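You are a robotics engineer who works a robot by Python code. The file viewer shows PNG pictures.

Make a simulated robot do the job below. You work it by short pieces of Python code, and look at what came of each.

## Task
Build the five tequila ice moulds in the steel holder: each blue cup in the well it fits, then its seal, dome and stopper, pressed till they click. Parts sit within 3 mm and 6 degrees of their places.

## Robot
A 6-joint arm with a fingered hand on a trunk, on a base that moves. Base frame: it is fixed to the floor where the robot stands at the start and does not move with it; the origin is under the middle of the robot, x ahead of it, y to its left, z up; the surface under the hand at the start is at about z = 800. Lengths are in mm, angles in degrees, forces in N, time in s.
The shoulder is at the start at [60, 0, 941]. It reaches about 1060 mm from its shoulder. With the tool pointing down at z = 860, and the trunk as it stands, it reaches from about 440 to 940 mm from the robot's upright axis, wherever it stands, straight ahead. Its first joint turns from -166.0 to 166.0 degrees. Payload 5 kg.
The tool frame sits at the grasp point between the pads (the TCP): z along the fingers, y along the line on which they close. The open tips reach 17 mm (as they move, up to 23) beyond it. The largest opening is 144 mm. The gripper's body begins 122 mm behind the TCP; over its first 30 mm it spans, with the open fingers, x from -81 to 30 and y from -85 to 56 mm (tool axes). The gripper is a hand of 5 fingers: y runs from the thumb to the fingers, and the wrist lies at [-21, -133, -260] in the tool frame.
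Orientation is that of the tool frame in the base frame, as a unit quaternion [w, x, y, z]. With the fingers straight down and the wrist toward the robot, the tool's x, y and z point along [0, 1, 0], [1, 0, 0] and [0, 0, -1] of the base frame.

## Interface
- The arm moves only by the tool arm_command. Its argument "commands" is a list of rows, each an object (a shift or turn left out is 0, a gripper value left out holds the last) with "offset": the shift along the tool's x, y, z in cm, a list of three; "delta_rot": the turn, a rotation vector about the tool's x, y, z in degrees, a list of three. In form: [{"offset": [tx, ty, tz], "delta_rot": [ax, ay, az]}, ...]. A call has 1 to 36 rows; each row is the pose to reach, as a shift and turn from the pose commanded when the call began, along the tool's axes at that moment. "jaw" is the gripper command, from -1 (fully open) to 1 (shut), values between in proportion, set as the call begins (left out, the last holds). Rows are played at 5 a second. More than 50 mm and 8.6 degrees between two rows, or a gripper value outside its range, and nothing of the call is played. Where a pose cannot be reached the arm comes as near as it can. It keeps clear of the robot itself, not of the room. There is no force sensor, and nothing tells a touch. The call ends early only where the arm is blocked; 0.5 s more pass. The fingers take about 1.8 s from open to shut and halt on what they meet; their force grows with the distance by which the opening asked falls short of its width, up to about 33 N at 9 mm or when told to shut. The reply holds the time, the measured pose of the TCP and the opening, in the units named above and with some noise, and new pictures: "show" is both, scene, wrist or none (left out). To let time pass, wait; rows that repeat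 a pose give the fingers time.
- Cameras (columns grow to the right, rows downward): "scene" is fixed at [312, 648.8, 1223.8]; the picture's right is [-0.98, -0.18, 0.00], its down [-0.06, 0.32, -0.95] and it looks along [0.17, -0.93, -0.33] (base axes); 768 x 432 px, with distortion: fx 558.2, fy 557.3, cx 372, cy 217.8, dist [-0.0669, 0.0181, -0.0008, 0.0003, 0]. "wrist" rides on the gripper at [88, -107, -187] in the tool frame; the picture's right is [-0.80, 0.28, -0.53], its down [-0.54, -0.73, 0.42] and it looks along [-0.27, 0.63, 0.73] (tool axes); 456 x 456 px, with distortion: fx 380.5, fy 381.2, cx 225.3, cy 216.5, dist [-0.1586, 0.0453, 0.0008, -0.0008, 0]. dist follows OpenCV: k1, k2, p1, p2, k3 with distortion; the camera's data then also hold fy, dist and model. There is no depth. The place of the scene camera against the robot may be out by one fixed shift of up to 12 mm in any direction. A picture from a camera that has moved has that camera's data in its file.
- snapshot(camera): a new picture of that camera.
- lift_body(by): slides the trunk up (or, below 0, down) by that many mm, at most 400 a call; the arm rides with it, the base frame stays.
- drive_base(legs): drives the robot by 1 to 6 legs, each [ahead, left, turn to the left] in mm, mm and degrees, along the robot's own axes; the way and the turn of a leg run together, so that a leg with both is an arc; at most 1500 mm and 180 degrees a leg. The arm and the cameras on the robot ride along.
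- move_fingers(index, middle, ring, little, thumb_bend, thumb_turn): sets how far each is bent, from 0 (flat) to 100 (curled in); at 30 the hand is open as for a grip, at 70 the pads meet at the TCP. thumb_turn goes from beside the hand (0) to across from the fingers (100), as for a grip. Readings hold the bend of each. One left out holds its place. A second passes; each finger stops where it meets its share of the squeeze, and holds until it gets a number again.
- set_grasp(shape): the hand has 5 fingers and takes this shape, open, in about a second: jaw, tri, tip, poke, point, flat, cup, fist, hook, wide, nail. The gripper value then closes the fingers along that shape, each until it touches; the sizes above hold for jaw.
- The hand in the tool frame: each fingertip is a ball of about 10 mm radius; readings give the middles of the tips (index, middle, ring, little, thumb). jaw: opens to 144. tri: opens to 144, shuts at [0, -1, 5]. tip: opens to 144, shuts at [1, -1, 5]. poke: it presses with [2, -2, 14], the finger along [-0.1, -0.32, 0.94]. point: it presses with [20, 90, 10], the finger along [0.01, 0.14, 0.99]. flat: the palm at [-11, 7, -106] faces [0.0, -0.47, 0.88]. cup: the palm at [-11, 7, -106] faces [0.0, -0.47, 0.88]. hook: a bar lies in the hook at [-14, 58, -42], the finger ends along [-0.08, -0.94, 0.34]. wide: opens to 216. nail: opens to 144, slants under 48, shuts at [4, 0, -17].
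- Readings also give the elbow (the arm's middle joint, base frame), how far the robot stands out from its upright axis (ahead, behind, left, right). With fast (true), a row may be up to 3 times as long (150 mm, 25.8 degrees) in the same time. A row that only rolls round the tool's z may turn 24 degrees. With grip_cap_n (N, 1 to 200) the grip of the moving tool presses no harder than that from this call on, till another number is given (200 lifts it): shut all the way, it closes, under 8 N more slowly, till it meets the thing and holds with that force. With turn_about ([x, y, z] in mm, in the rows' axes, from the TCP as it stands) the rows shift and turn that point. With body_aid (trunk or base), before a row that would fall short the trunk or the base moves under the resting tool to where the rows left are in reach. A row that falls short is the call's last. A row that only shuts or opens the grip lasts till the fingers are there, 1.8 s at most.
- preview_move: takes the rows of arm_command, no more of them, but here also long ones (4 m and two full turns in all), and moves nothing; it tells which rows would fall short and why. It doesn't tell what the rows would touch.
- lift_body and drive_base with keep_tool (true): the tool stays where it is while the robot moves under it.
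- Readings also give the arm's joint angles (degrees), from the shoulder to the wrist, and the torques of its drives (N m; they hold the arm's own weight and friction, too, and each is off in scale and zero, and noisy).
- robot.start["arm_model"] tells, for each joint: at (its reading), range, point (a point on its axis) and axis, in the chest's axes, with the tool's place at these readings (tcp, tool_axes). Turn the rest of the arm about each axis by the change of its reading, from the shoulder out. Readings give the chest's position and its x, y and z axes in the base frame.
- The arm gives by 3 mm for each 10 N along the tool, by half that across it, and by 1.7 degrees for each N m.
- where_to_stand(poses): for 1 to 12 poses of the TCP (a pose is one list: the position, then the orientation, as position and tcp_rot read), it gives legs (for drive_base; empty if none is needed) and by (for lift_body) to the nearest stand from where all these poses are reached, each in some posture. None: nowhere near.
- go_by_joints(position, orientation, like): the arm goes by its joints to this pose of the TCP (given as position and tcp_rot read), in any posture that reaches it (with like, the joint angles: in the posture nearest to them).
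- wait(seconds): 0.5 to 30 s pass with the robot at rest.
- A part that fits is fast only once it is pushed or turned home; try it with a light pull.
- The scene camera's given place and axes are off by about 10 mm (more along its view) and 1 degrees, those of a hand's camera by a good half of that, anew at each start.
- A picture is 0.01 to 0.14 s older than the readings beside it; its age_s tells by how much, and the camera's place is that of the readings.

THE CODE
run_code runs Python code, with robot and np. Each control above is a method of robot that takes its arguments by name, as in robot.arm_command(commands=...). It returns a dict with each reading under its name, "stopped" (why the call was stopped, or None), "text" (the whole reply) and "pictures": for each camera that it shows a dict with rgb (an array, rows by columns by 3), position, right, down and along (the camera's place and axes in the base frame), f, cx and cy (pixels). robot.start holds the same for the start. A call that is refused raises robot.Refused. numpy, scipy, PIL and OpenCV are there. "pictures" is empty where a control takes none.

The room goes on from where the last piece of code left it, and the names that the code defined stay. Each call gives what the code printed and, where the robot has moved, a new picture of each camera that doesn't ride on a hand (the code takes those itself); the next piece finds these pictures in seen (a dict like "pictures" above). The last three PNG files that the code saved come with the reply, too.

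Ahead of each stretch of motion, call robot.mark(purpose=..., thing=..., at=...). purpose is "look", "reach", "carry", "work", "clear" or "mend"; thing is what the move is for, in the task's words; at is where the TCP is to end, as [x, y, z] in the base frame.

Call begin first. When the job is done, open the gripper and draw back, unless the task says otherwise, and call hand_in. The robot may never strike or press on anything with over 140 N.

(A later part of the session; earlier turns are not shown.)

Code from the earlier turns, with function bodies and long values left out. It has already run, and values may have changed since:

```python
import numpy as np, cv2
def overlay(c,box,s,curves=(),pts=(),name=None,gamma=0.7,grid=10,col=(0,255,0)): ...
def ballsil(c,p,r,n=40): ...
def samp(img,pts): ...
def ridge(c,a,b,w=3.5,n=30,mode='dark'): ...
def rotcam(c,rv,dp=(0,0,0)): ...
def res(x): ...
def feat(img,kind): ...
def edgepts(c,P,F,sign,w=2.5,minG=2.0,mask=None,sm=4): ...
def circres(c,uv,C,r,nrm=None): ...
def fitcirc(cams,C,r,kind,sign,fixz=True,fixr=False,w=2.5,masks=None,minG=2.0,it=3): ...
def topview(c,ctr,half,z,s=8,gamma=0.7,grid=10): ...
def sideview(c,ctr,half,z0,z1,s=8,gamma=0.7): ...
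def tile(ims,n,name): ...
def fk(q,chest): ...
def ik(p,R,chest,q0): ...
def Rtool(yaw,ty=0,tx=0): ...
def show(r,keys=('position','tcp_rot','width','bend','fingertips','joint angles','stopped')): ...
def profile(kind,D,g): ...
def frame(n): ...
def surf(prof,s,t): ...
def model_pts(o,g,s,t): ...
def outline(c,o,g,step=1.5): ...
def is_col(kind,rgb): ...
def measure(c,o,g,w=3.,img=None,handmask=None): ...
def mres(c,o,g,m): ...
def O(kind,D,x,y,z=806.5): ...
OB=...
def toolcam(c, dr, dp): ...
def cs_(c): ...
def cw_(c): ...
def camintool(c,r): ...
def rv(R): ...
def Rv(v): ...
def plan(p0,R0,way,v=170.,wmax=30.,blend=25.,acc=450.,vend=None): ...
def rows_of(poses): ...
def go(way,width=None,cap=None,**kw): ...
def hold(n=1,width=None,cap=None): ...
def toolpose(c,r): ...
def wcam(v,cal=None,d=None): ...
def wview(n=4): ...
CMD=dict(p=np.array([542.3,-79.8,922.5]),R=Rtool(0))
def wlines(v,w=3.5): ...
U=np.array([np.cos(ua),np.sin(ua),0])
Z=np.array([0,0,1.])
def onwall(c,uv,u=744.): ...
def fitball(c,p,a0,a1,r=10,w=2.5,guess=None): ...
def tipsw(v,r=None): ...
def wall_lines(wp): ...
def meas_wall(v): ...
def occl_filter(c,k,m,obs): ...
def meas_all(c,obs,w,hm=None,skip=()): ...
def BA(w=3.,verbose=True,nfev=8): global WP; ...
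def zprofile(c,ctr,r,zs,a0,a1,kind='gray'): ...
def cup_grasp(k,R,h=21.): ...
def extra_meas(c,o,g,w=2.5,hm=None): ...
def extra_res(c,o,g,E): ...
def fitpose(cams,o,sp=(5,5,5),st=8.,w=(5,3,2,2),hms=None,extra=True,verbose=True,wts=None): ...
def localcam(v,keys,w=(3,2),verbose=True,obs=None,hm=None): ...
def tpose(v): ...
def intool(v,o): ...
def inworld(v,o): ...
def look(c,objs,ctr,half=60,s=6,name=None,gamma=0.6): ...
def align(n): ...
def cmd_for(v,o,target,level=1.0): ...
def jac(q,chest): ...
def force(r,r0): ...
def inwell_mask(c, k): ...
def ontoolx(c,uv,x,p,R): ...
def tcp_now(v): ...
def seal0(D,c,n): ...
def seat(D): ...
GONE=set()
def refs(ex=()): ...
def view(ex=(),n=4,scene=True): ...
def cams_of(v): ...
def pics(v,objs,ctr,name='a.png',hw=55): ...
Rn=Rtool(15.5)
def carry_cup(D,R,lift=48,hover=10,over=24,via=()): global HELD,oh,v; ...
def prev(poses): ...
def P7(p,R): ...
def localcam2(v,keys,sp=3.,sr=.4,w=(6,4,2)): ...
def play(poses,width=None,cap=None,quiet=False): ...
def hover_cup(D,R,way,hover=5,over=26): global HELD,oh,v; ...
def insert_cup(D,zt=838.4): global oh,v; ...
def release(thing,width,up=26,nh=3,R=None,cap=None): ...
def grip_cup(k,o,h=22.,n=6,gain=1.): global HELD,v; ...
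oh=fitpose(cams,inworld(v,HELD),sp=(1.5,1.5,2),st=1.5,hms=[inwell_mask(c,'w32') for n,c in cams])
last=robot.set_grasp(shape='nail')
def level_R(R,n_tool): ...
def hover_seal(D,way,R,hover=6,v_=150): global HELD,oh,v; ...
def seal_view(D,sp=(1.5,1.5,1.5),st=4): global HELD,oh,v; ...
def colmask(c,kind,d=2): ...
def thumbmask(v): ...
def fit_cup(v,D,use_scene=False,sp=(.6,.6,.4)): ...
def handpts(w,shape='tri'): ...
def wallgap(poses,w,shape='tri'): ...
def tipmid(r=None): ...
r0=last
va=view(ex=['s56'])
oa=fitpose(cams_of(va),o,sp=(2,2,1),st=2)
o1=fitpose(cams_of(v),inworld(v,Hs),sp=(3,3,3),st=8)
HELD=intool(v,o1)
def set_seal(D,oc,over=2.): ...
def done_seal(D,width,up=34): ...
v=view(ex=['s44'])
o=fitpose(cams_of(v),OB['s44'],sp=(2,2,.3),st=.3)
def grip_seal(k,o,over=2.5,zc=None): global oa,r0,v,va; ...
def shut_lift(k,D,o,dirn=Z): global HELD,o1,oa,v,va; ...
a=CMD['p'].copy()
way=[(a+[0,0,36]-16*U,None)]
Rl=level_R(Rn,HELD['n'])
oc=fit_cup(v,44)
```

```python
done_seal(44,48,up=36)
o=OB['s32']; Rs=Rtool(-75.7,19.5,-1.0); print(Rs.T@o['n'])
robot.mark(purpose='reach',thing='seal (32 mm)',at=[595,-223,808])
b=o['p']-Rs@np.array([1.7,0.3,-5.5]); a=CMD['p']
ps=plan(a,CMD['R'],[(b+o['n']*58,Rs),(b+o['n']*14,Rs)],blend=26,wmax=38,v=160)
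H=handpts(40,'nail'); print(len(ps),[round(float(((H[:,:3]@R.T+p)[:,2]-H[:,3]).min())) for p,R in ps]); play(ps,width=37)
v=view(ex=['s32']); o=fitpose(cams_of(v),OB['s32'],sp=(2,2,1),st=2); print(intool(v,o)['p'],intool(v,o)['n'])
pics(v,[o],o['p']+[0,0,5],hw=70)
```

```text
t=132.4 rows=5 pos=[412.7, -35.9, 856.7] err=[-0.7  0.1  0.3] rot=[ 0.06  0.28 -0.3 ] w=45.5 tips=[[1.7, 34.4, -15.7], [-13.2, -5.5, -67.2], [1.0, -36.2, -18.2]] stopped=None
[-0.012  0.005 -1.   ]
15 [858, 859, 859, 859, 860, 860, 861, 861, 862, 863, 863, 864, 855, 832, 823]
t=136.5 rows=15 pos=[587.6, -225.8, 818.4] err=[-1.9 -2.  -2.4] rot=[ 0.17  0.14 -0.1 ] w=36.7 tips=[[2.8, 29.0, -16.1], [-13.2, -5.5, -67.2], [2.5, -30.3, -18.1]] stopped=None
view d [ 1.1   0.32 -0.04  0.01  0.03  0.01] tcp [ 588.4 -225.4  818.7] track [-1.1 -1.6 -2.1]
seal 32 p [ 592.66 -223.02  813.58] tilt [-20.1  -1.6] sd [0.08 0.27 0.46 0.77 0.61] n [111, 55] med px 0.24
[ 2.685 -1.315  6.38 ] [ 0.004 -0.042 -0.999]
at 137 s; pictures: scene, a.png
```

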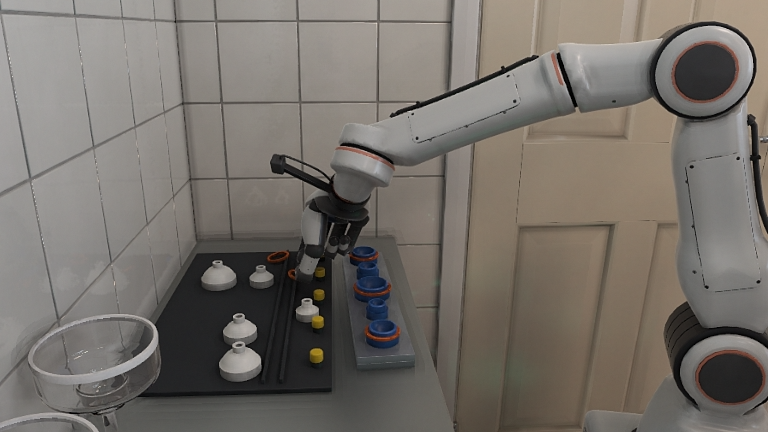

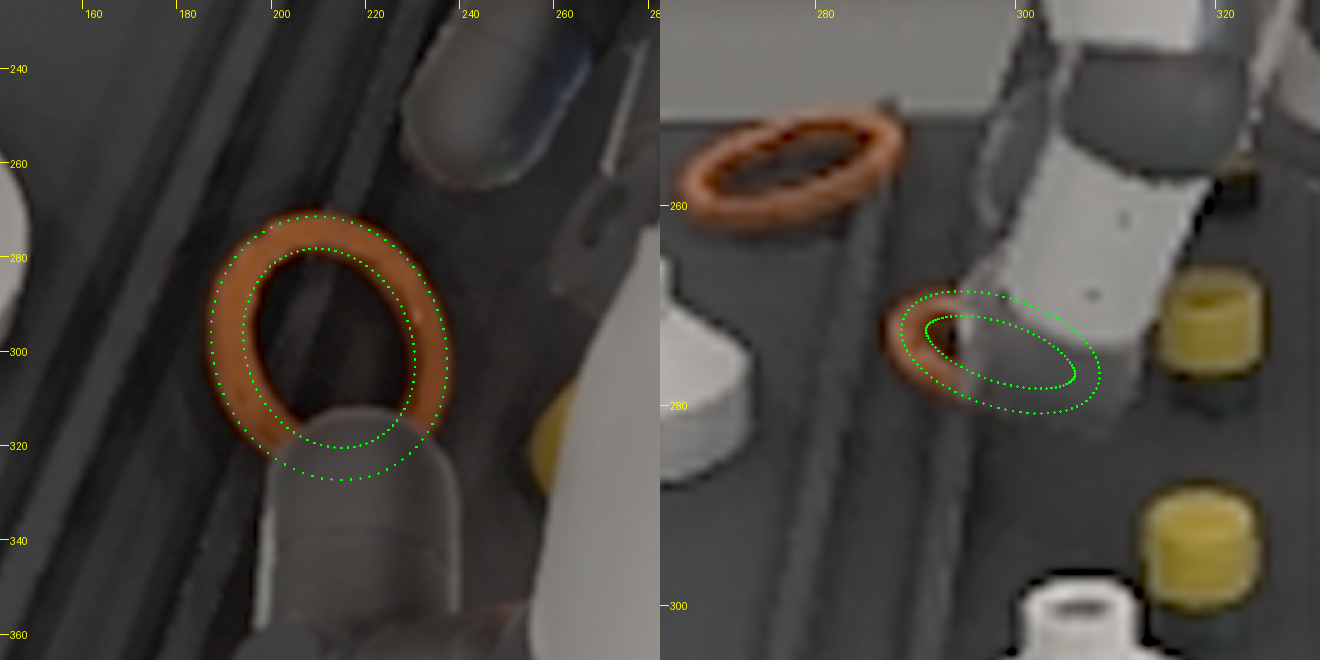

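```python
p,R=tpose(v); print('middle DIP',ontoolx(wcam(v),[(267.5,272)],-4,p,R)[0],ontoolx(wcam(v),[(262,284)],-4,p,R)[0])
oo=dict(o,p=(o['p']+OB['s32']['p'])/2,n=OB['s32']['n']); m=tipmid()
Rs=Rtool(-75.7,11,-0.8)
tg=oo['p']-Rs@np.array([m[0]-0.3,m[1]+0.5,m[2]+11.3]); print(tg)
for k in ('p4','p5','p3'): print(k,(Rs.T@(OB[k]['p']+[0,0,19.5]-tg)).round(1))
r0=last; d=tg-tcp_now(v); pe=CMD['p']+d+Rs[:,2]*1.5
ps=plan(CMD['p'],CMD['R'],[(pe-Rs[:,2]*8,Rs)],v=60,wmax=20)
play(ps); 
v=view(ex=['s32']); o=fitpose(cams_of(v),oo,sp=(1,1,.5),st=1); print(intool(v,o)['p'],intool(v,o)['n'])
pics(v,[o],o['p']+[0,0,5],hw=70)
```

```text
middle DIP [[ -4.      6.568 -40.316]] [[ -4.     -0.719 -37.996]]
[ 592.253 -223.521  807.348]
p4 [-32.8  -2.4 -26.3]
p5 [-32.5  85.4 -25.1]
p3 [-32.6 -90.4 -27.5]
t=137.5 rows=3 pos=[589.5, -221.2, 816.3] err=[-2.6  0.9  0.5] rot=[ 0.1   0.35 -0.36] w=36.7 tips=[[2.8, 29.0, -16.1], [-13.2, -5.5, -67.2], [2.5, -30.3, -18.1]] stopped=None
view d [ 2.18 -0.22 -0.17 -0.   -0.   -0.1 ] tcp [ 591.8 -222.   816. ] track [-0.3  0.1  0.3]
seal 32 p [ 593.67 -222.98  813.53] tilt [-20.6  -5.1] sd [0.07 0.25 0.37 0.51 0.44] n [109, 42] med px 0.21
[1.129 1.385 2.78 ] [-0.167  0.012 -0.986]
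at 138 s; pictures: scene, a.png
```

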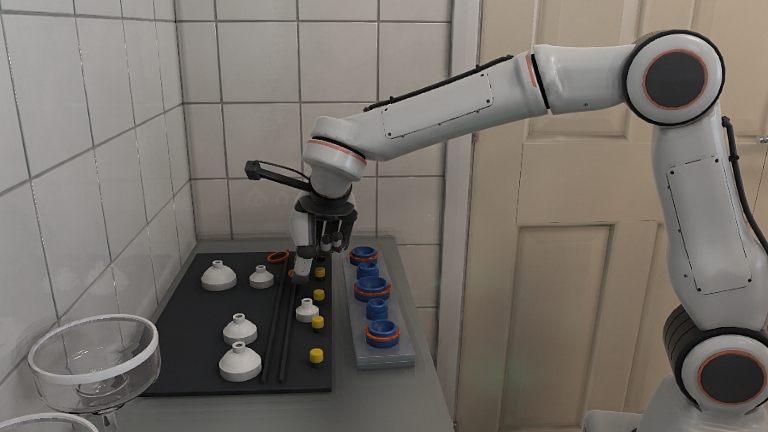

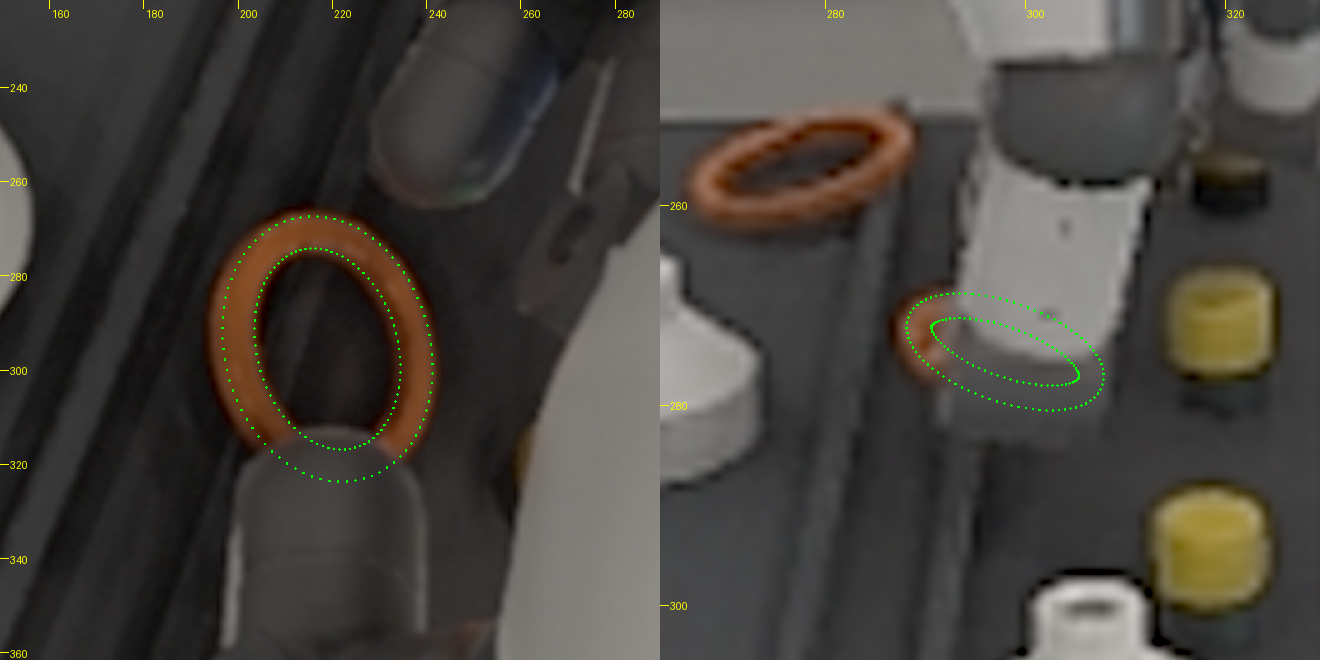

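```python
R=CMD['R']; r0=last
p=CMD['p']+R@np.array([-0.7,1.3,0])
play([(p+R[:,2]*z,R) for z in (2.5,6,9,10.3)]); print(force(last,r0))
va=view(ex=['s32'],scene=False); oa=fitpose(cams_of(va),o,sp=(1,1,.5),st=1); print(intool(va,oa)['p'])
shut_lift('s32',32,oa)
```

```text
t=138.8 rows=4 pos=[591.8, -223.3, 808.4] err=[-1.9 -0.1  2.8] rot=[ 0.01  0.11 -0.26] w=36.9 tips=[[2.8, 29.0, -16.1], [-13.2, -5.5, -67.2], [2.5, -30.3, -18.1]] stopped=None
[ 1.02  -1.419  2.907]
view d [ 2.36  0.5  -0.32  0.    0.03 -0.04] tcp [ 593.9 -222.7  808.1] track [0.2 0.5 2.5]
seal 32 p [ 593.84 -222.71  813.78] tilt [-20.2  -5.7] sd [0.07 0.28 0.43 0.51 0.41] n [128] med px 0.21
[ 1.016  0.025 -5.62 ]
t=139.5 rows=1 pos=[592.1, -224.2, 808.9] err=[-1.6 -1.   3.3] rot=[-0.1  -0.01 -0.15] w=29.7 tips=[[2.0, 24.7, -16.5], [-12.5, -5.2, -67.1], [2.4, -26.4, -18.3]] stopped=None
[ 0.356 -0.466  3.993]
view d [ 1.81  1.31 -0.84 -0.02  0.04  0.  ] tcp [ 593.8 -222.8  808. ] track [0.1 0.4 2.4]
seal 32 p [ 594.29 -223.41  814.97] tilt [-19.1  -6.1] sd [0.09 0.53 0.77 0.65 0.53] n [115] med px 0.26
[ 1.685  0.82  -6.765]
t=140.8 rows=4 pos=[592.0, -221.9, 824.6] err=[-1.7  1.3  1. ] rot=[ 0.02  0.11 -0.37] w=27.5 tips=[[3.2, 23.0, -16.6], [-12.2, -4.0, -76.2], [2.4, -26.4, -18.3]] stopped=None
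view d [ 1.95  0.05 -0.33  0.01  0.04 -0.03] tcp [ 593.6 -222.3  823.8] track [-0.1  0.9  0.3]
seal 32 p [ 593.88 -221.84  828.81] tilt [-13.   -4.6] sd [0.08 0.37 0.54 0.7  0.64] n [119, 42] med px 0.34
[ 1.285 -0.315 -4.825] [-0.045  0.036 -0.998]
at 141 s; pictures: scene, a.png
```

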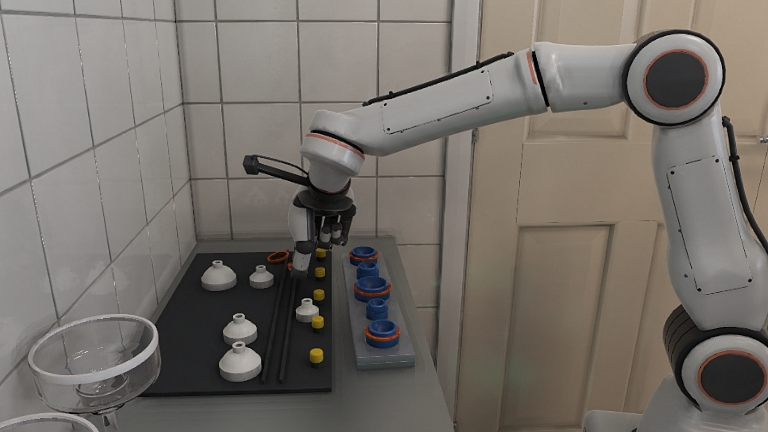

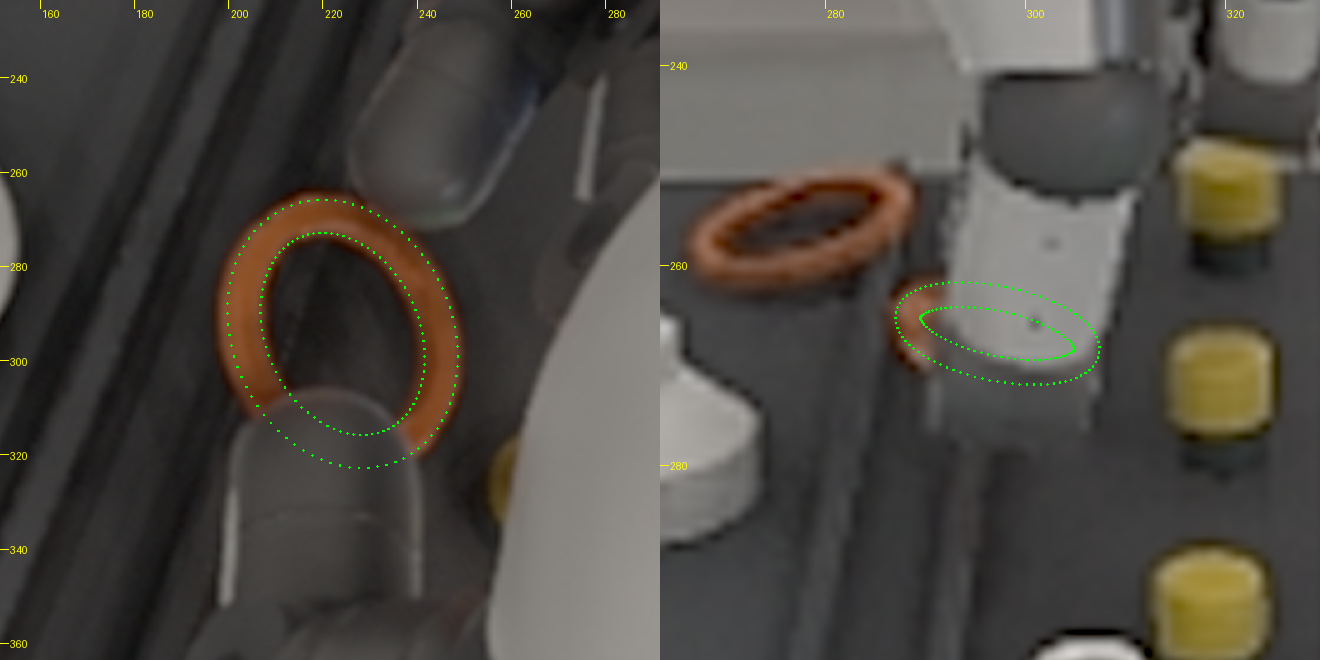

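```python
GONE.add('s32'); a=CMD['p'].copy()
def hover_seal(D,way,R,hover=6,v_=150,over=18):
    global v,oh,HELD
    c=OB['c%d'%D]; Rl=level_R(R,HELD['n']); tgt=c['p']+[0,0,29.6+hover]-Rl@HELD['p']+[0,0,-1.2]
    go(list(way)+[(tgt+[0,0,over],Rl),(tgt,Rl)],blend=20,v=v_,acc=300,wmax=38)
    seal_view(D,sp=(3,3,3),st=8)
hover_seal(32,[(a+[0,0,32],None)],Rtool(5),hover=7)
oc=fit_cup(v,32)
```

```text
t=144.3 rows=15 pos=[432.2, -103.6, 840.0] err=[-2.1 -1.2 -0.2] rot=[-0.09  0.04 -0.14] w=27.4 tips=[[3.2, 23.0, -16.6], [-11.7, -3.8, -78.6], [2.8, -26.8, -17.9]] stopped=None
view d [ 0.19 -0.28  0.45  0.   -0.04 -0.04] tcp [ 432.3 -103.6  840.6] track [-2.  -1.2  0.4]
seal 32 p [ 431.93 -102.24  844.53] tilt [-0.7  0.9] sd [0.18 0.13 0.24 0.54 0.44] n [126, 144] med px 0.14
in tool [ 1.212 -0.091 -4.007] [-0.029  0.025 -0.999] to cup [  1.77   1.28 -35.03]
cup 32 p [ 432.94 -101.06  809.26] tilt [-0.1 -0. ] sd [0.32 0.29 0.35 0.3  0.3 ] n [21] med px 0.14
at 144 s; pictures: scene, a.png
```

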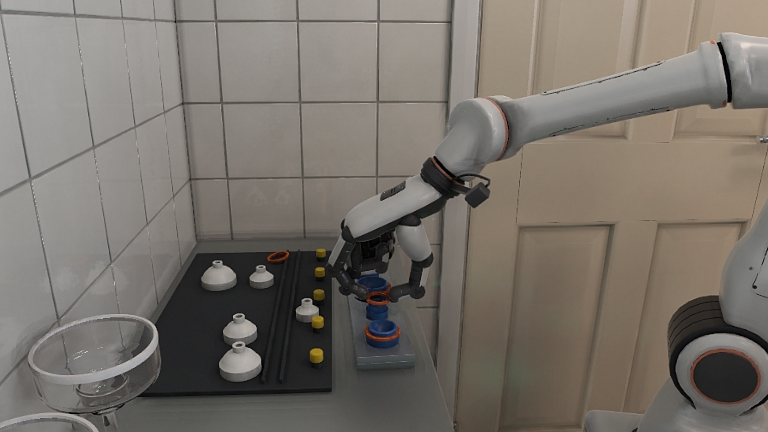

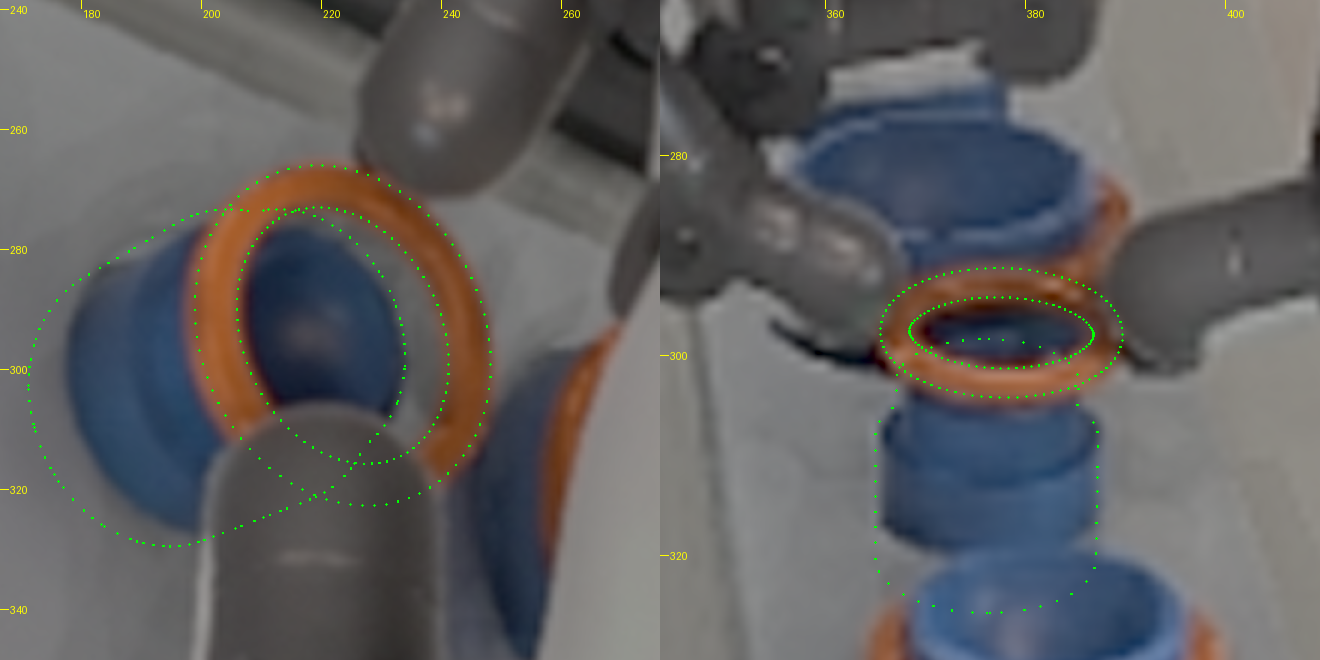

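```python
set_seal(32,oc,over=1.5)
```

```text
[ 1.351  1.286 -5.054]
t=146.0 rows=6 pos=[435.0, -100.6, 831.4] err=[-0.7  0.5  7.1] rot=[ 0.02 -0.03 -0.21] w=28.2 tips=[[2.9, 22.7, -16.4], [-11.4, -4.4, -78.1], [2.8, -26.8, -17.9]] stopped=None
[ 1.021 -2.504  7.958]
view d [-0.31  0.11 -0.24 -0.01  0.01 -0.01] tcp [ 434.3 -100.9  831. ] track [-1.4  0.3  6.7]
seal 32 p [ 433.27 -100.09  836.32] tilt [-4.4 22.3] sd [0.17 0.13 0.25 0.74 0.81] n [130, 131] med px 0.12
in tool [ 0.706 -0.828 -5.351] [ 0.339 -0.017 -0.941] to cup [  0.44  -0.87 -26.82]
at 146 s; pictures: scene, a.png
```

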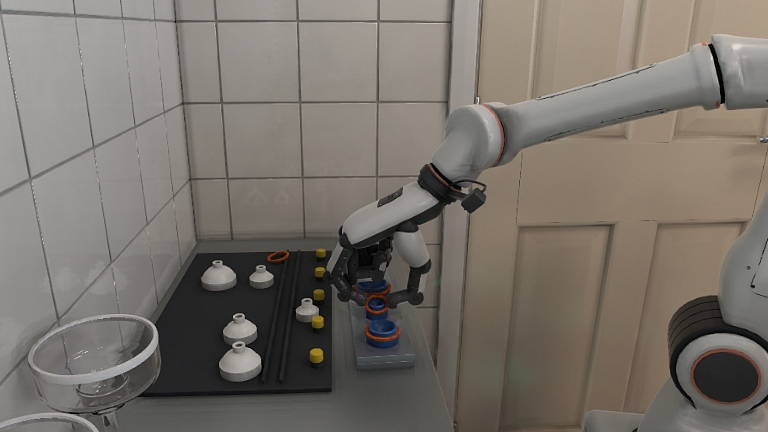

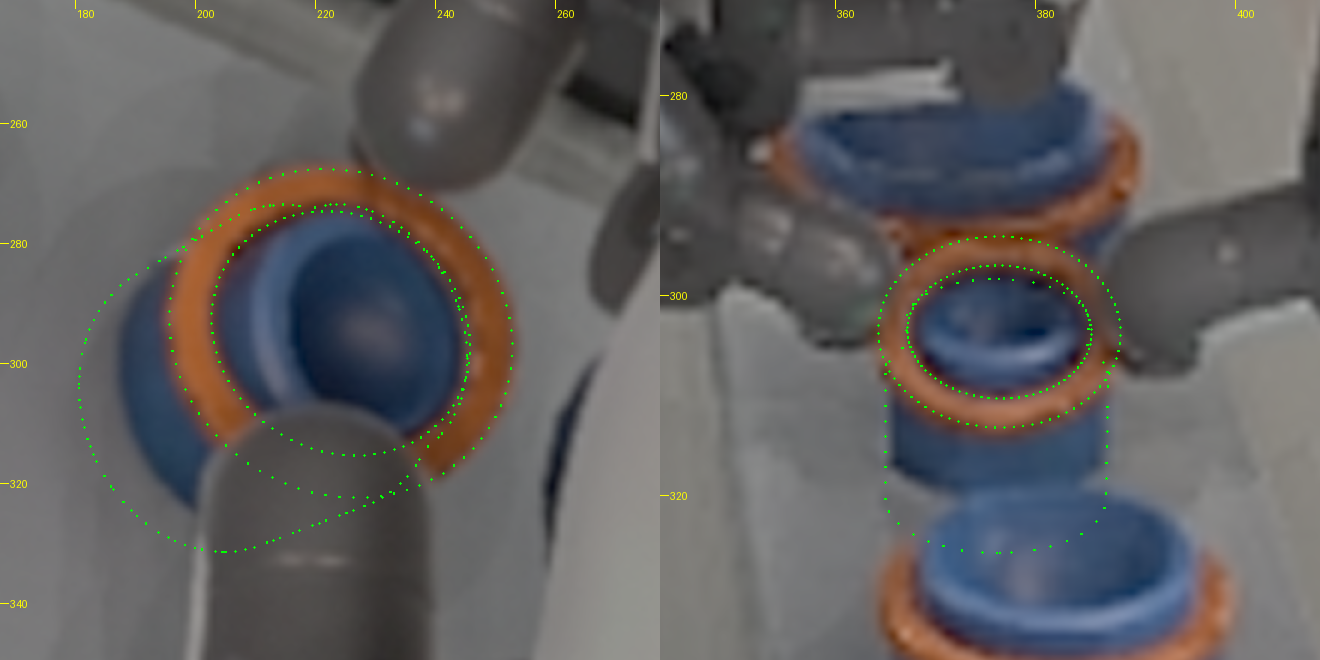

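```python
robot.mark(purpose='mend',thing='seal (32 mm), level it over the collar',at=[433,-103,836])
ctr=np.array([433.3,-101.1,0])
p,R=cmd_for(v,oh,ctr+[0,0,842.3],0.95); p=p+[0,0,5.5]   # the press of 5.5 mm comes off
print(p-CMD['p'])
a=CMD['p'].copy(); R0_=CMD['R']
ps=[(a+[0,0,5.5],R0_)]+plan(a+[0,0,5.5],R0_,[(p,R)],v=40,wmax=22,acc=120)
play(ps)
seal_view(32,sp=(2,2,2),st=8); oc=fit_cup(v,32)
```

```text
[-0.348  0.878 11.478]
t=147.9 rows=8 pos=[434.4, -98.5, 835.1] err=[-0.9  1.7 -0.7] rot=[-0.05  0.14  0.03] w=26.8 tips=[[2.7, 23.6, -15.7], [-12.5, -3.9, -79.5], [2.0, -25.3, -18.2]] stopped=None
view d [ 0.24 -1.39  0.46 -0.03 -0.03 -0.08] tcp [434.7 -99.9 835.4] track [-0.7  0.4 -0.4]
seal 32 p [ 434.22 -100.95  840.12] tilt [2.4 4.8] sd [0.12 0.06 0.21 0.58 0.6 ] n [130, 153] med px 0.12
in tool [ 0.523 -0.598 -4.806] [ 0.394  0.033 -0.919] to cup [ -0.51  -0.01 -30.62]
cup 32 p [ 433.71 -100.96  809.5 ] tilt [0. 0.] sd [0.6 0.6 0.4 0.3 0.3] n [0] med px None
at 148 s; pictures: scene, a.png
```

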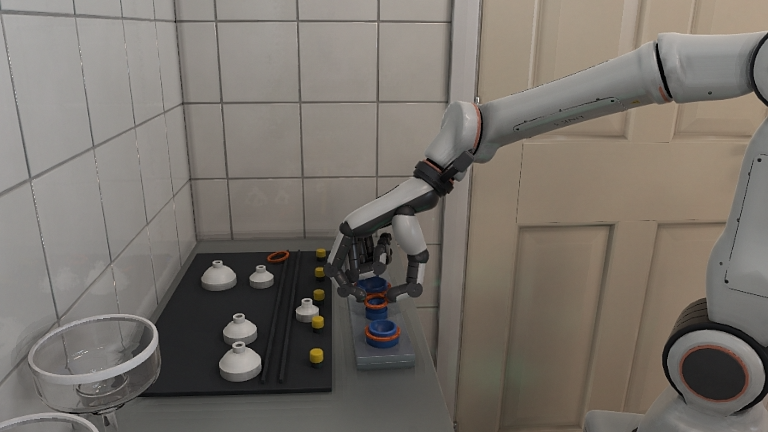

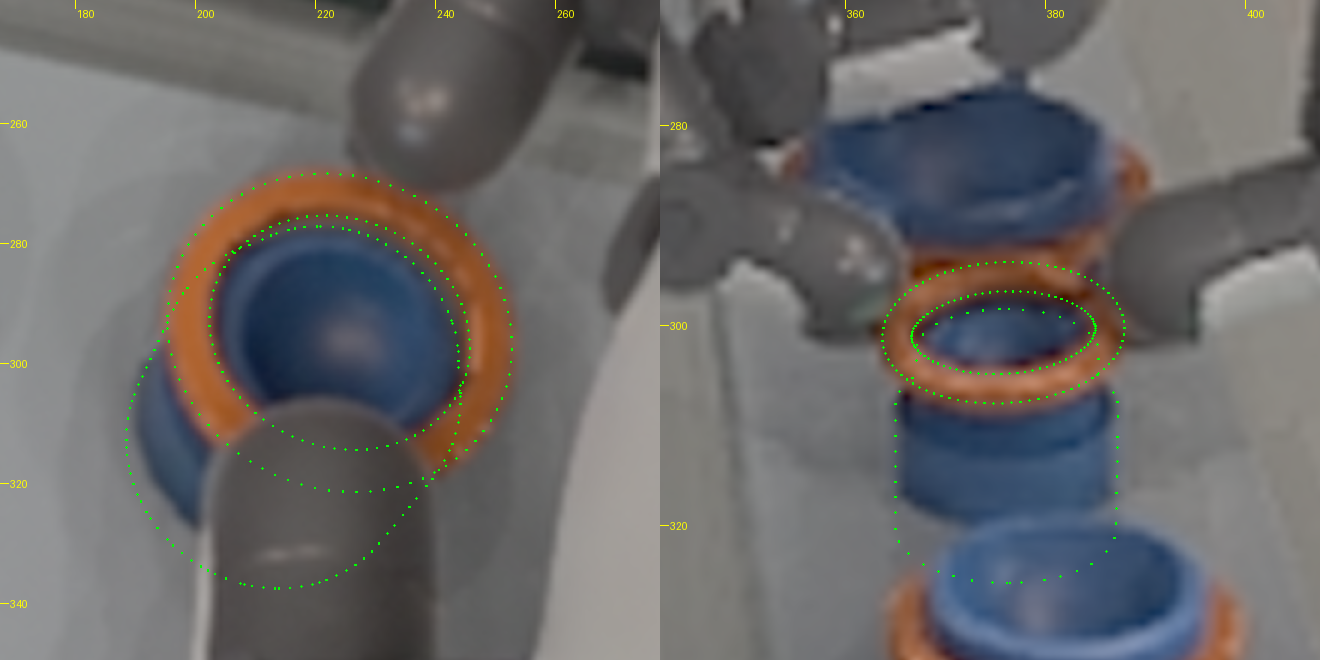

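```python
robot.mark(purpose='carry',thing='seal (32 mm) onto its cup',at=[433,-101,825])
r0=last
p,R=cmd_for(v,oh,np.array([433.4,-101.7,840.1]),0.6); print(p-CMD['p'])
play([(p+[0,0,z],R) for z in (0,-1.5,-3.5,-6)]); print(force(last,r0))
seal_view(32,sp=(2,2,2),st=8)
```

```text
[-0.703 -0.511  0.054]
t=149.2 rows=4 pos=[432.7, -100.9, 832.1] err=[-1.9 -0.1  2.3] rot=[-0.13  0.   -0.1 ] w=26.7 tips=[[2.7, 23.6, -15.7], [-12.5, -3.9, -79.5], [3.0, -25.9, -17.6]] stopped=None
[ 3.715 -0.61  -2.142]
view d [ 0.3  -0.04 -0.85 -0.03  0.14  0.01] tcp [ 433.2 -100.8  831. ] track [-1.4 -0.1  1.2]
seal 32 p [ 433.33 -101.48  834.88] tilt [ 1.5 -7.4] sd [0.16 0.06 0.26 0.69 0.76] n [112, 95] med px 0.14
in tool [ 0.82   0.11  -3.861] [ 0.24   0.028 -0.97 ] to cup [  0.38   0.52 -25.38]
at 149 s; pictures: scene, a.png
```

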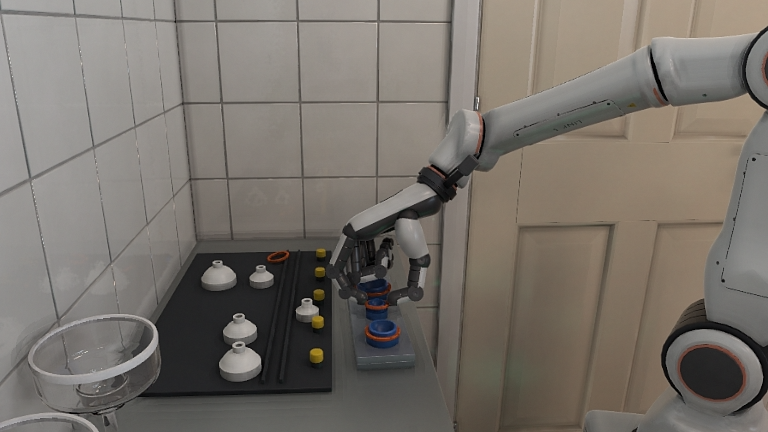

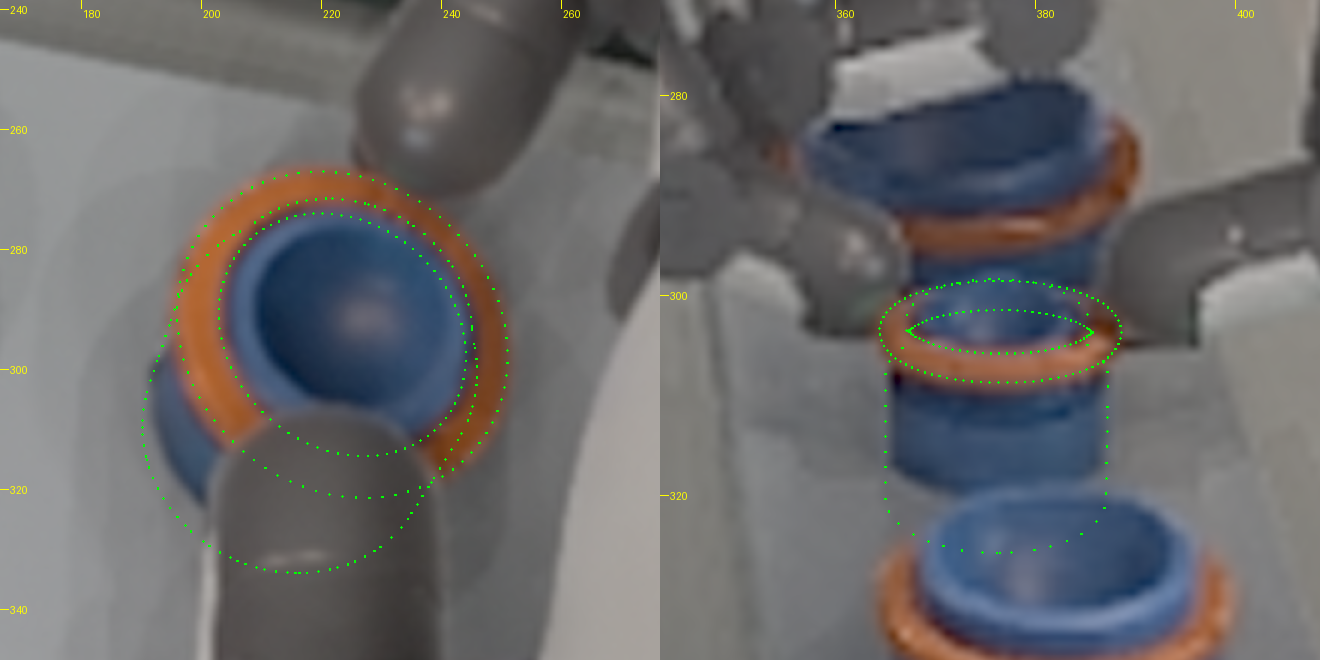

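```python
p,R=cmd_for(v,oh,np.array([433.4,-100.7,834.9]),1.0); print(p-CMD['p'])
Rm=CMD['R']@Rv(0.5*rv(CMD['R'].T@R)); pm=(p+CMD['p'])/2
play([(pm,Rm),(p+[0,0,-1],R),(p+[0,0,-3.5],R),(p+[0,0,-6],R)]); print(force(last,r0))
seal_view(32,sp=(2,2,2),st=8)
```

```text
[ 0.173  0.27  -0.028]
t=150.4 rows=4 pos=[431.9, -99.8, 825.0] err=[-2.9  0.7  1.2] rot=[ 0.09 -0.15 -0.06] w=26.7 tips=[[3.9, 23.0, -16.6], [-12.1, -3.9, -75.4], [3.0, -25.9, -17.6]] stopped=None
[-6.392 -0.275  7.113]
view d [ 0.7  -0.39  0.42  0.02  0.04 -0.05] tcp [ 433.  -100.3  825.3] track [-1.8  0.2  1.5]
seal 32 p [ 432.51 -100.15  830.13] tilt [-1.1  1.2] sd [0.2  0.08 0.33 1.01 1.13] n [72, 82] med px 0.12
in tool [ 1.402 -0.307 -4.652] [ 0.266  0.014 -0.964] to cup [  1.2   -0.81 -20.63]
at 150 s; pictures: scene, a.png
```

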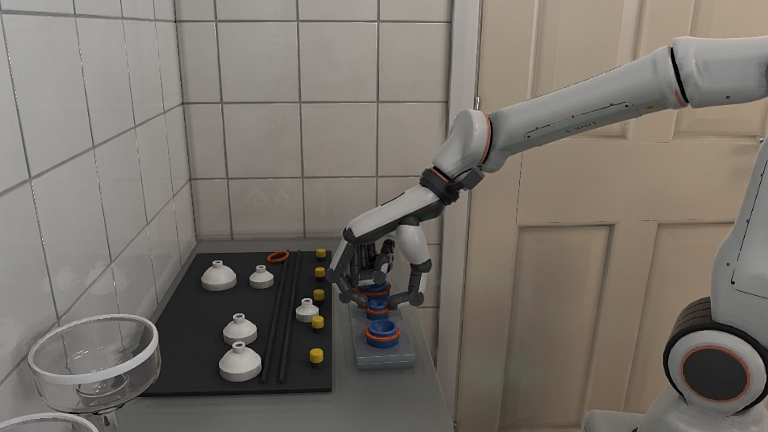

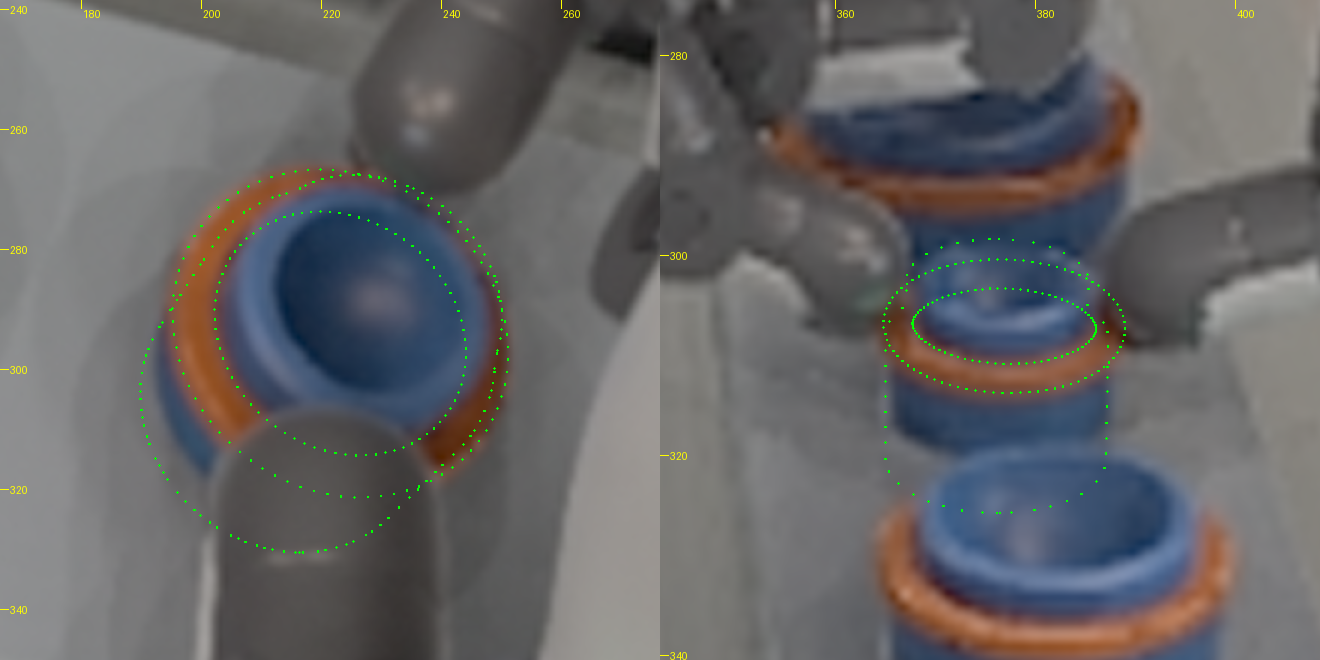

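```python
done_seal(32,43,up=36)
o=OB['s38']; Rs=Rtool(-75.7,-10,-1.0); print(Rs.T@o['n'])
robot.mark(purpose='reach',thing='seal (38 mm)',at=[658,-302,804])
b=o['p']-Rs@np.array([2.2,0.,-6.5]); a=CMD['p']
ps=plan(a,CMD['R'],[(b+[0,0,54]-8*U,Rs),(b+o['n']*12+[0,0,1],Rs)],blend=26,wmax=38,v=160)
H=handpts(43,'nail'); print(len(ps),[round(float(((H[:,:3]@R.T+p)[:,2]-H[:,3]).min())) for p,R in ps],wallgap(ps,43,'nail')); play(ps)
v=view(ex=['s38']); o=fitpose(cams_of(v),OB['s38'],sp=(2,2,.5),st=1); print(intool(v,o)['p'],intool(v,o)['n'])
pics(v,[o],o['p']+[0,0,5],hw=70)
```

```text
t=152.0 rows=5 pos=[432.4, -98.5, 861.0] err=[-2.4  2.   1.2] rot=[ 0.09 -0.15 -0.06] w=42.3 tips=[[3.3, 32.6, -15.9], [-12.1, -5.7, -66.5], [1.8, -33.3, -18.5]] stopped=None
[ 0.025  0.011 -1.   ]
14 [863, 863, 863, 862, 862, 862, 862, 862, 862, 862, 862, 854, 829, 821] (44.4, 13, 2)
t=155.3 rows=14 pos=[656.1, -302.8, 817.9] err=[-0.7  0.1  0.4] rot=[-0.2   0.28  0.16] w=42.4 tips=[[3.3, 32.6, -15.9], [-12.1, -5.7, -66.5], [1.8, -33.3, -18.5]] stopped=None
view d [ 0.44  0.09 -0.22 -0.01  0.01  0.01] tcp [ 656.2 -303.   817.9] track [-0.6 -0.1  0.4]
seal 38 p [ 654.81 -303.    811.37] tilt [11.6  3.1] sd [0.16 0.28 0.31 0.56 0.39] n [130, 57] med px 0.25
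[-0.163 -0.466  6.633] [ 0.027  0.018 -0.999]
at 155 s; pictures: scene, a.png
```

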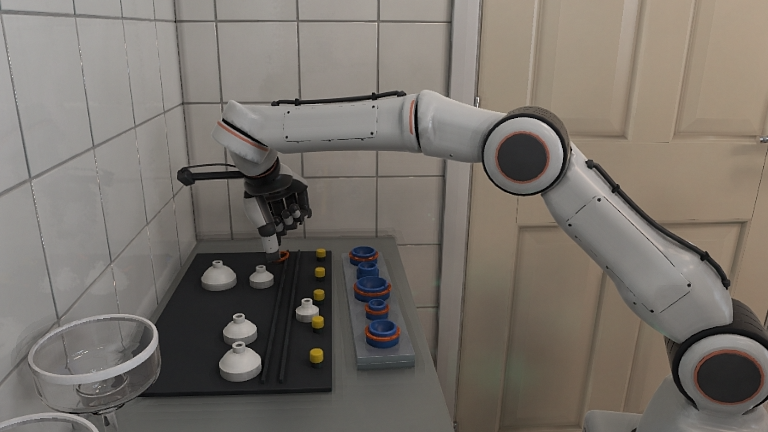

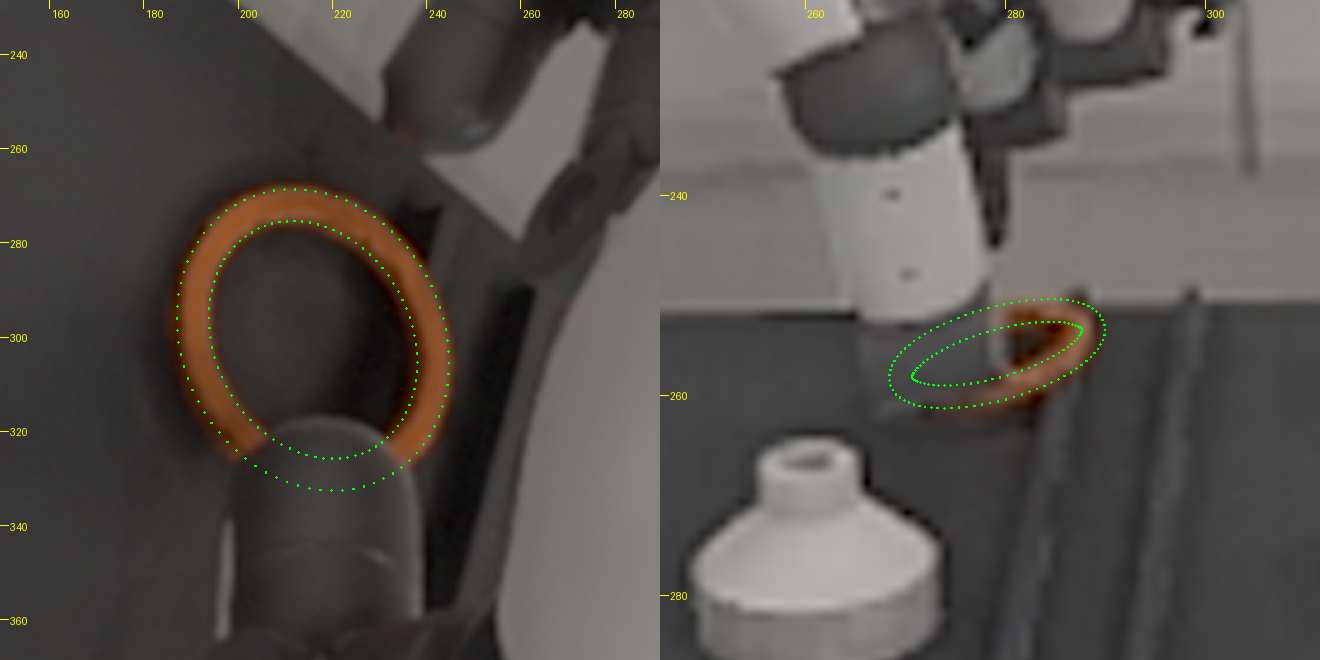

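```python
o=fitpose(cams_of(v)[:1],dict(OB['s38'],p=np.r_[o['p'][:2],810.8]),sp=(3,3,.3),st=.7); t=intool(v,o)['p']; print(t)
R=CMD['R']; r0=last; m=tipmid()
d=t-np.array([m[0]-0.6,m[1]+0.5,m[2]+11.3-1.2]); print(d)
p=CMD['p']+R@np.array([d[0],d[1],0])
play([(p+R[:,2]*z*d[2],R) for z in (.2,.55,.85,1)]); print(force(last,r0))
va=view(ex=['s38'],scene=False); oa=fitpose(cams_of(va),o,sp=(2,2,.3),st=.7); print(intool(va,oa)['p'])
shut_lift('s38',38,oa)
```

```text
seal 38 p [ 654.58 -303.37  810.94] tilt [11.4  3.4] sd [0.15 0.25 0.28 0.49 0.39] n [130] med px 0.34
[-0.393 -0.18   7.125]
[-2.343 -0.33  14.225]
t=156.4 rows=4 pos=[650.5, -302.5, 804.1] err=[-1.6  1.5  0.2] rot=[-0.18  0.17  0.16] w=42.3 tips=[[3.3, 32.6, -15.9], [-12.1, -5.7, -66.5], [1.8, -33.3, -18.5]] stopped=None
[-3.039  0.409  2.386]
view d [ 1.82 -0.06 -0.67 -0.04  0.03 -0.08] tcp [ 652.2 -302.9  803.3] track [ 0.1  1.  -0.6]
seal 38 p [ 656.74 -302.12  811.06] tilt [11.5  2.9] sd [0.15 0.23 0.26 0.42 0.34] n [147] med px 0.29
[ 3.172  0.516 -8.411]
t=157.1 rows=1 pos=[650.6, -302.5, 804.3] err=[-1.5  1.5  0.4] rot=[-0.3   0.15  0.17] w=37.0 tips=[[2.7, 27.9, -16.6], [-12.4, -5.5, -67.6], [2.9, -30.3, -17.7]] stopped=None
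[-0.477 -0.228  1.624]
view d [ 2.1   0.16 -0.63 -0.03  0.03 -0.09] tcp [ 652.6 -302.7  803.6] track [ 0.5  1.2 -0.3]
seal 38 p [ 657.48 -302.05  811.94] tilt [11.8  2.1] sd [0.25 0.42 0.47 0.56 0.48] n [136] med px 0.29
[ 3.363  0.759 -9.041]
t=158.4 rows=4 pos=[650.6, -303.7, 821.3] err=[-1.5  0.3 -0.6] rot=[-0.2   0.28  0.16] w=27.3 tips=[[3.9, 21.9, -17.1], [-12.2, -4.8, -78.1], [3.9, -24.0, -19.3]] stopped=None
view d [ 1.92  0.41 -0.46 -0.02  0.01 -0.08] tcp [ 652.1 -303.7  820.6] track [-0.   0.2 -1.3]
seal 38 p [ 656.11 -302.29  828.53] tilt [12.8  1.8] sd [0.94 2.5  2.51 7.44 7.99] n [3, 0] med px 0.06
[ 2.75  -0.243 -8.554] [ 0.042  0.044 -0.998]
at 159 s; pictures: scene, a.png
```

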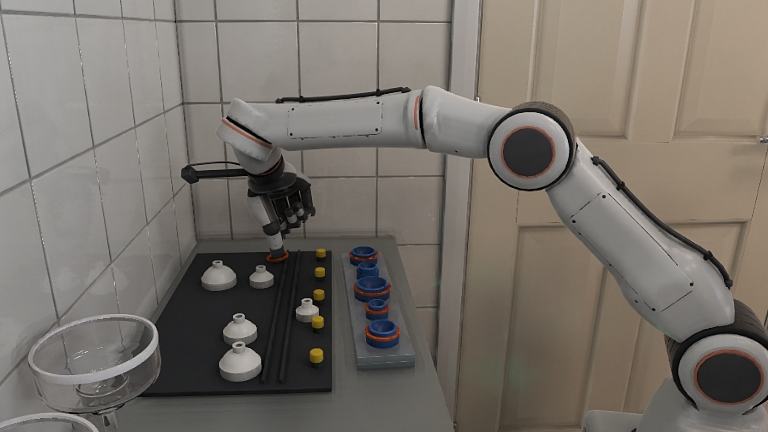

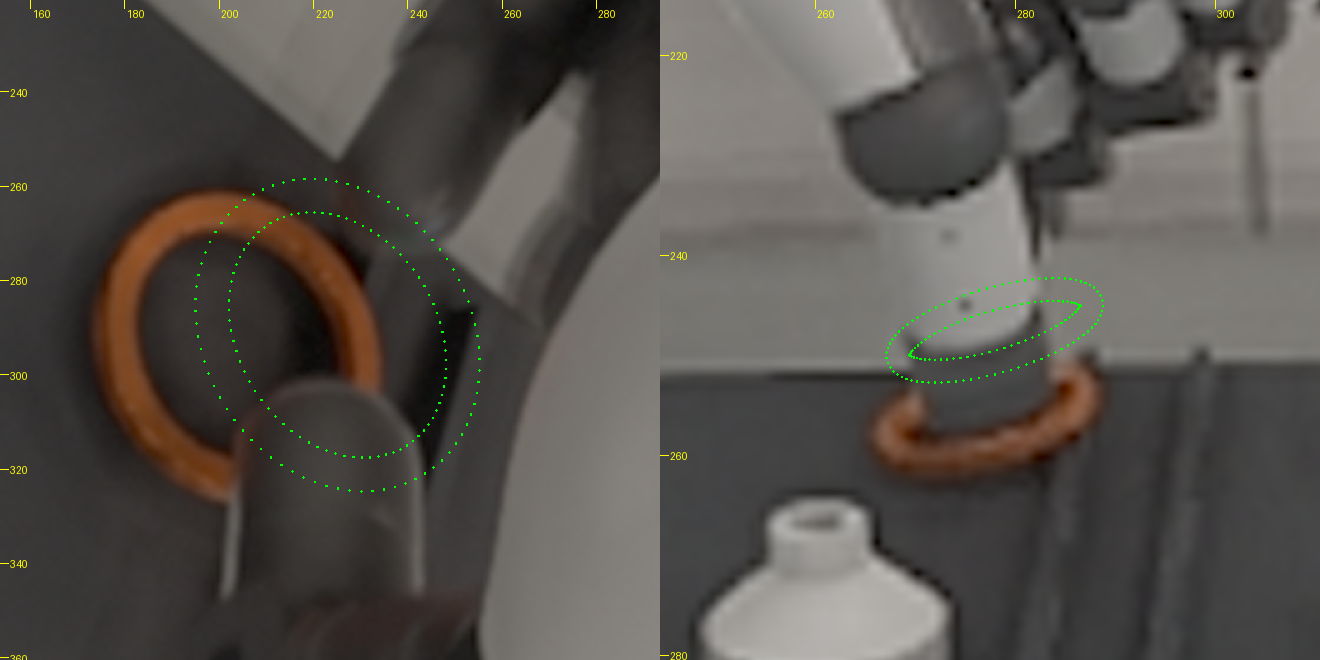

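```python
robot.mark(purpose='mend',thing='seal (38 mm), grip it anew',at=[653,-303,806])
R=CMD['R']; p=CMD['p'].copy()
play([(p,R)]*3+[(p+[0,0,-2],R),(p+[0,0,-5],R)],width=43)
v=view(ex=['s38']); v=view(ex=['s38']); o=fitpose(cams_of(v)[:1],dict(OB['s38'],p=np.array([657.5,-302.3,810.7])),sp=(3,3,.4),st=2); print(intool(v,o)['p'],intool(v,o)['n'])
o2=fitpose(cams_of(v),o,sp=(3,3,1),st=2)
pics(v,[o],o['p']+[0,0,5],hw=70)
```

```text
t=161.6 rows=5 pos=[649.0, -303.5, 817.5] err=[-3.1  0.5  0.6] rot=[-0.2   0.28  0.16] w=39.4 tips=[[2.3, 31.4, -15.7], [-12.0, -5.4, -66.4], [2.1, -32.9, -18.4]] stopped=None
view d [ 0.43 -0.28 -0.02 -0.    0.   -0.02] tcp [ 649.5 -304.1  817. ] track [-2.6 -0.1  0.1]
view d [ 0.44 -0.27 -0.03 -0.    0.   -0.02] tcp [ 649.5 -304.1  817. ] track [-2.6 -0.1  0.1]
seal 38 p [ 655.29 -304.03  810.98] tilt [11.7  3.5] sd [0.17 0.3  0.36 0.61 0.42] n [138] med px 0.34
[6.596 1.28  4.95 ] [ 0.032  0.011 -0.999]
seal 38 p [ 656.08 -302.62  812.69] tilt [11.3  2.6] sd [0.2  0.36 0.43 0.58 0.41] n [140, 51] med px 0.33
at 162 s; pictures: scene, a.png
```

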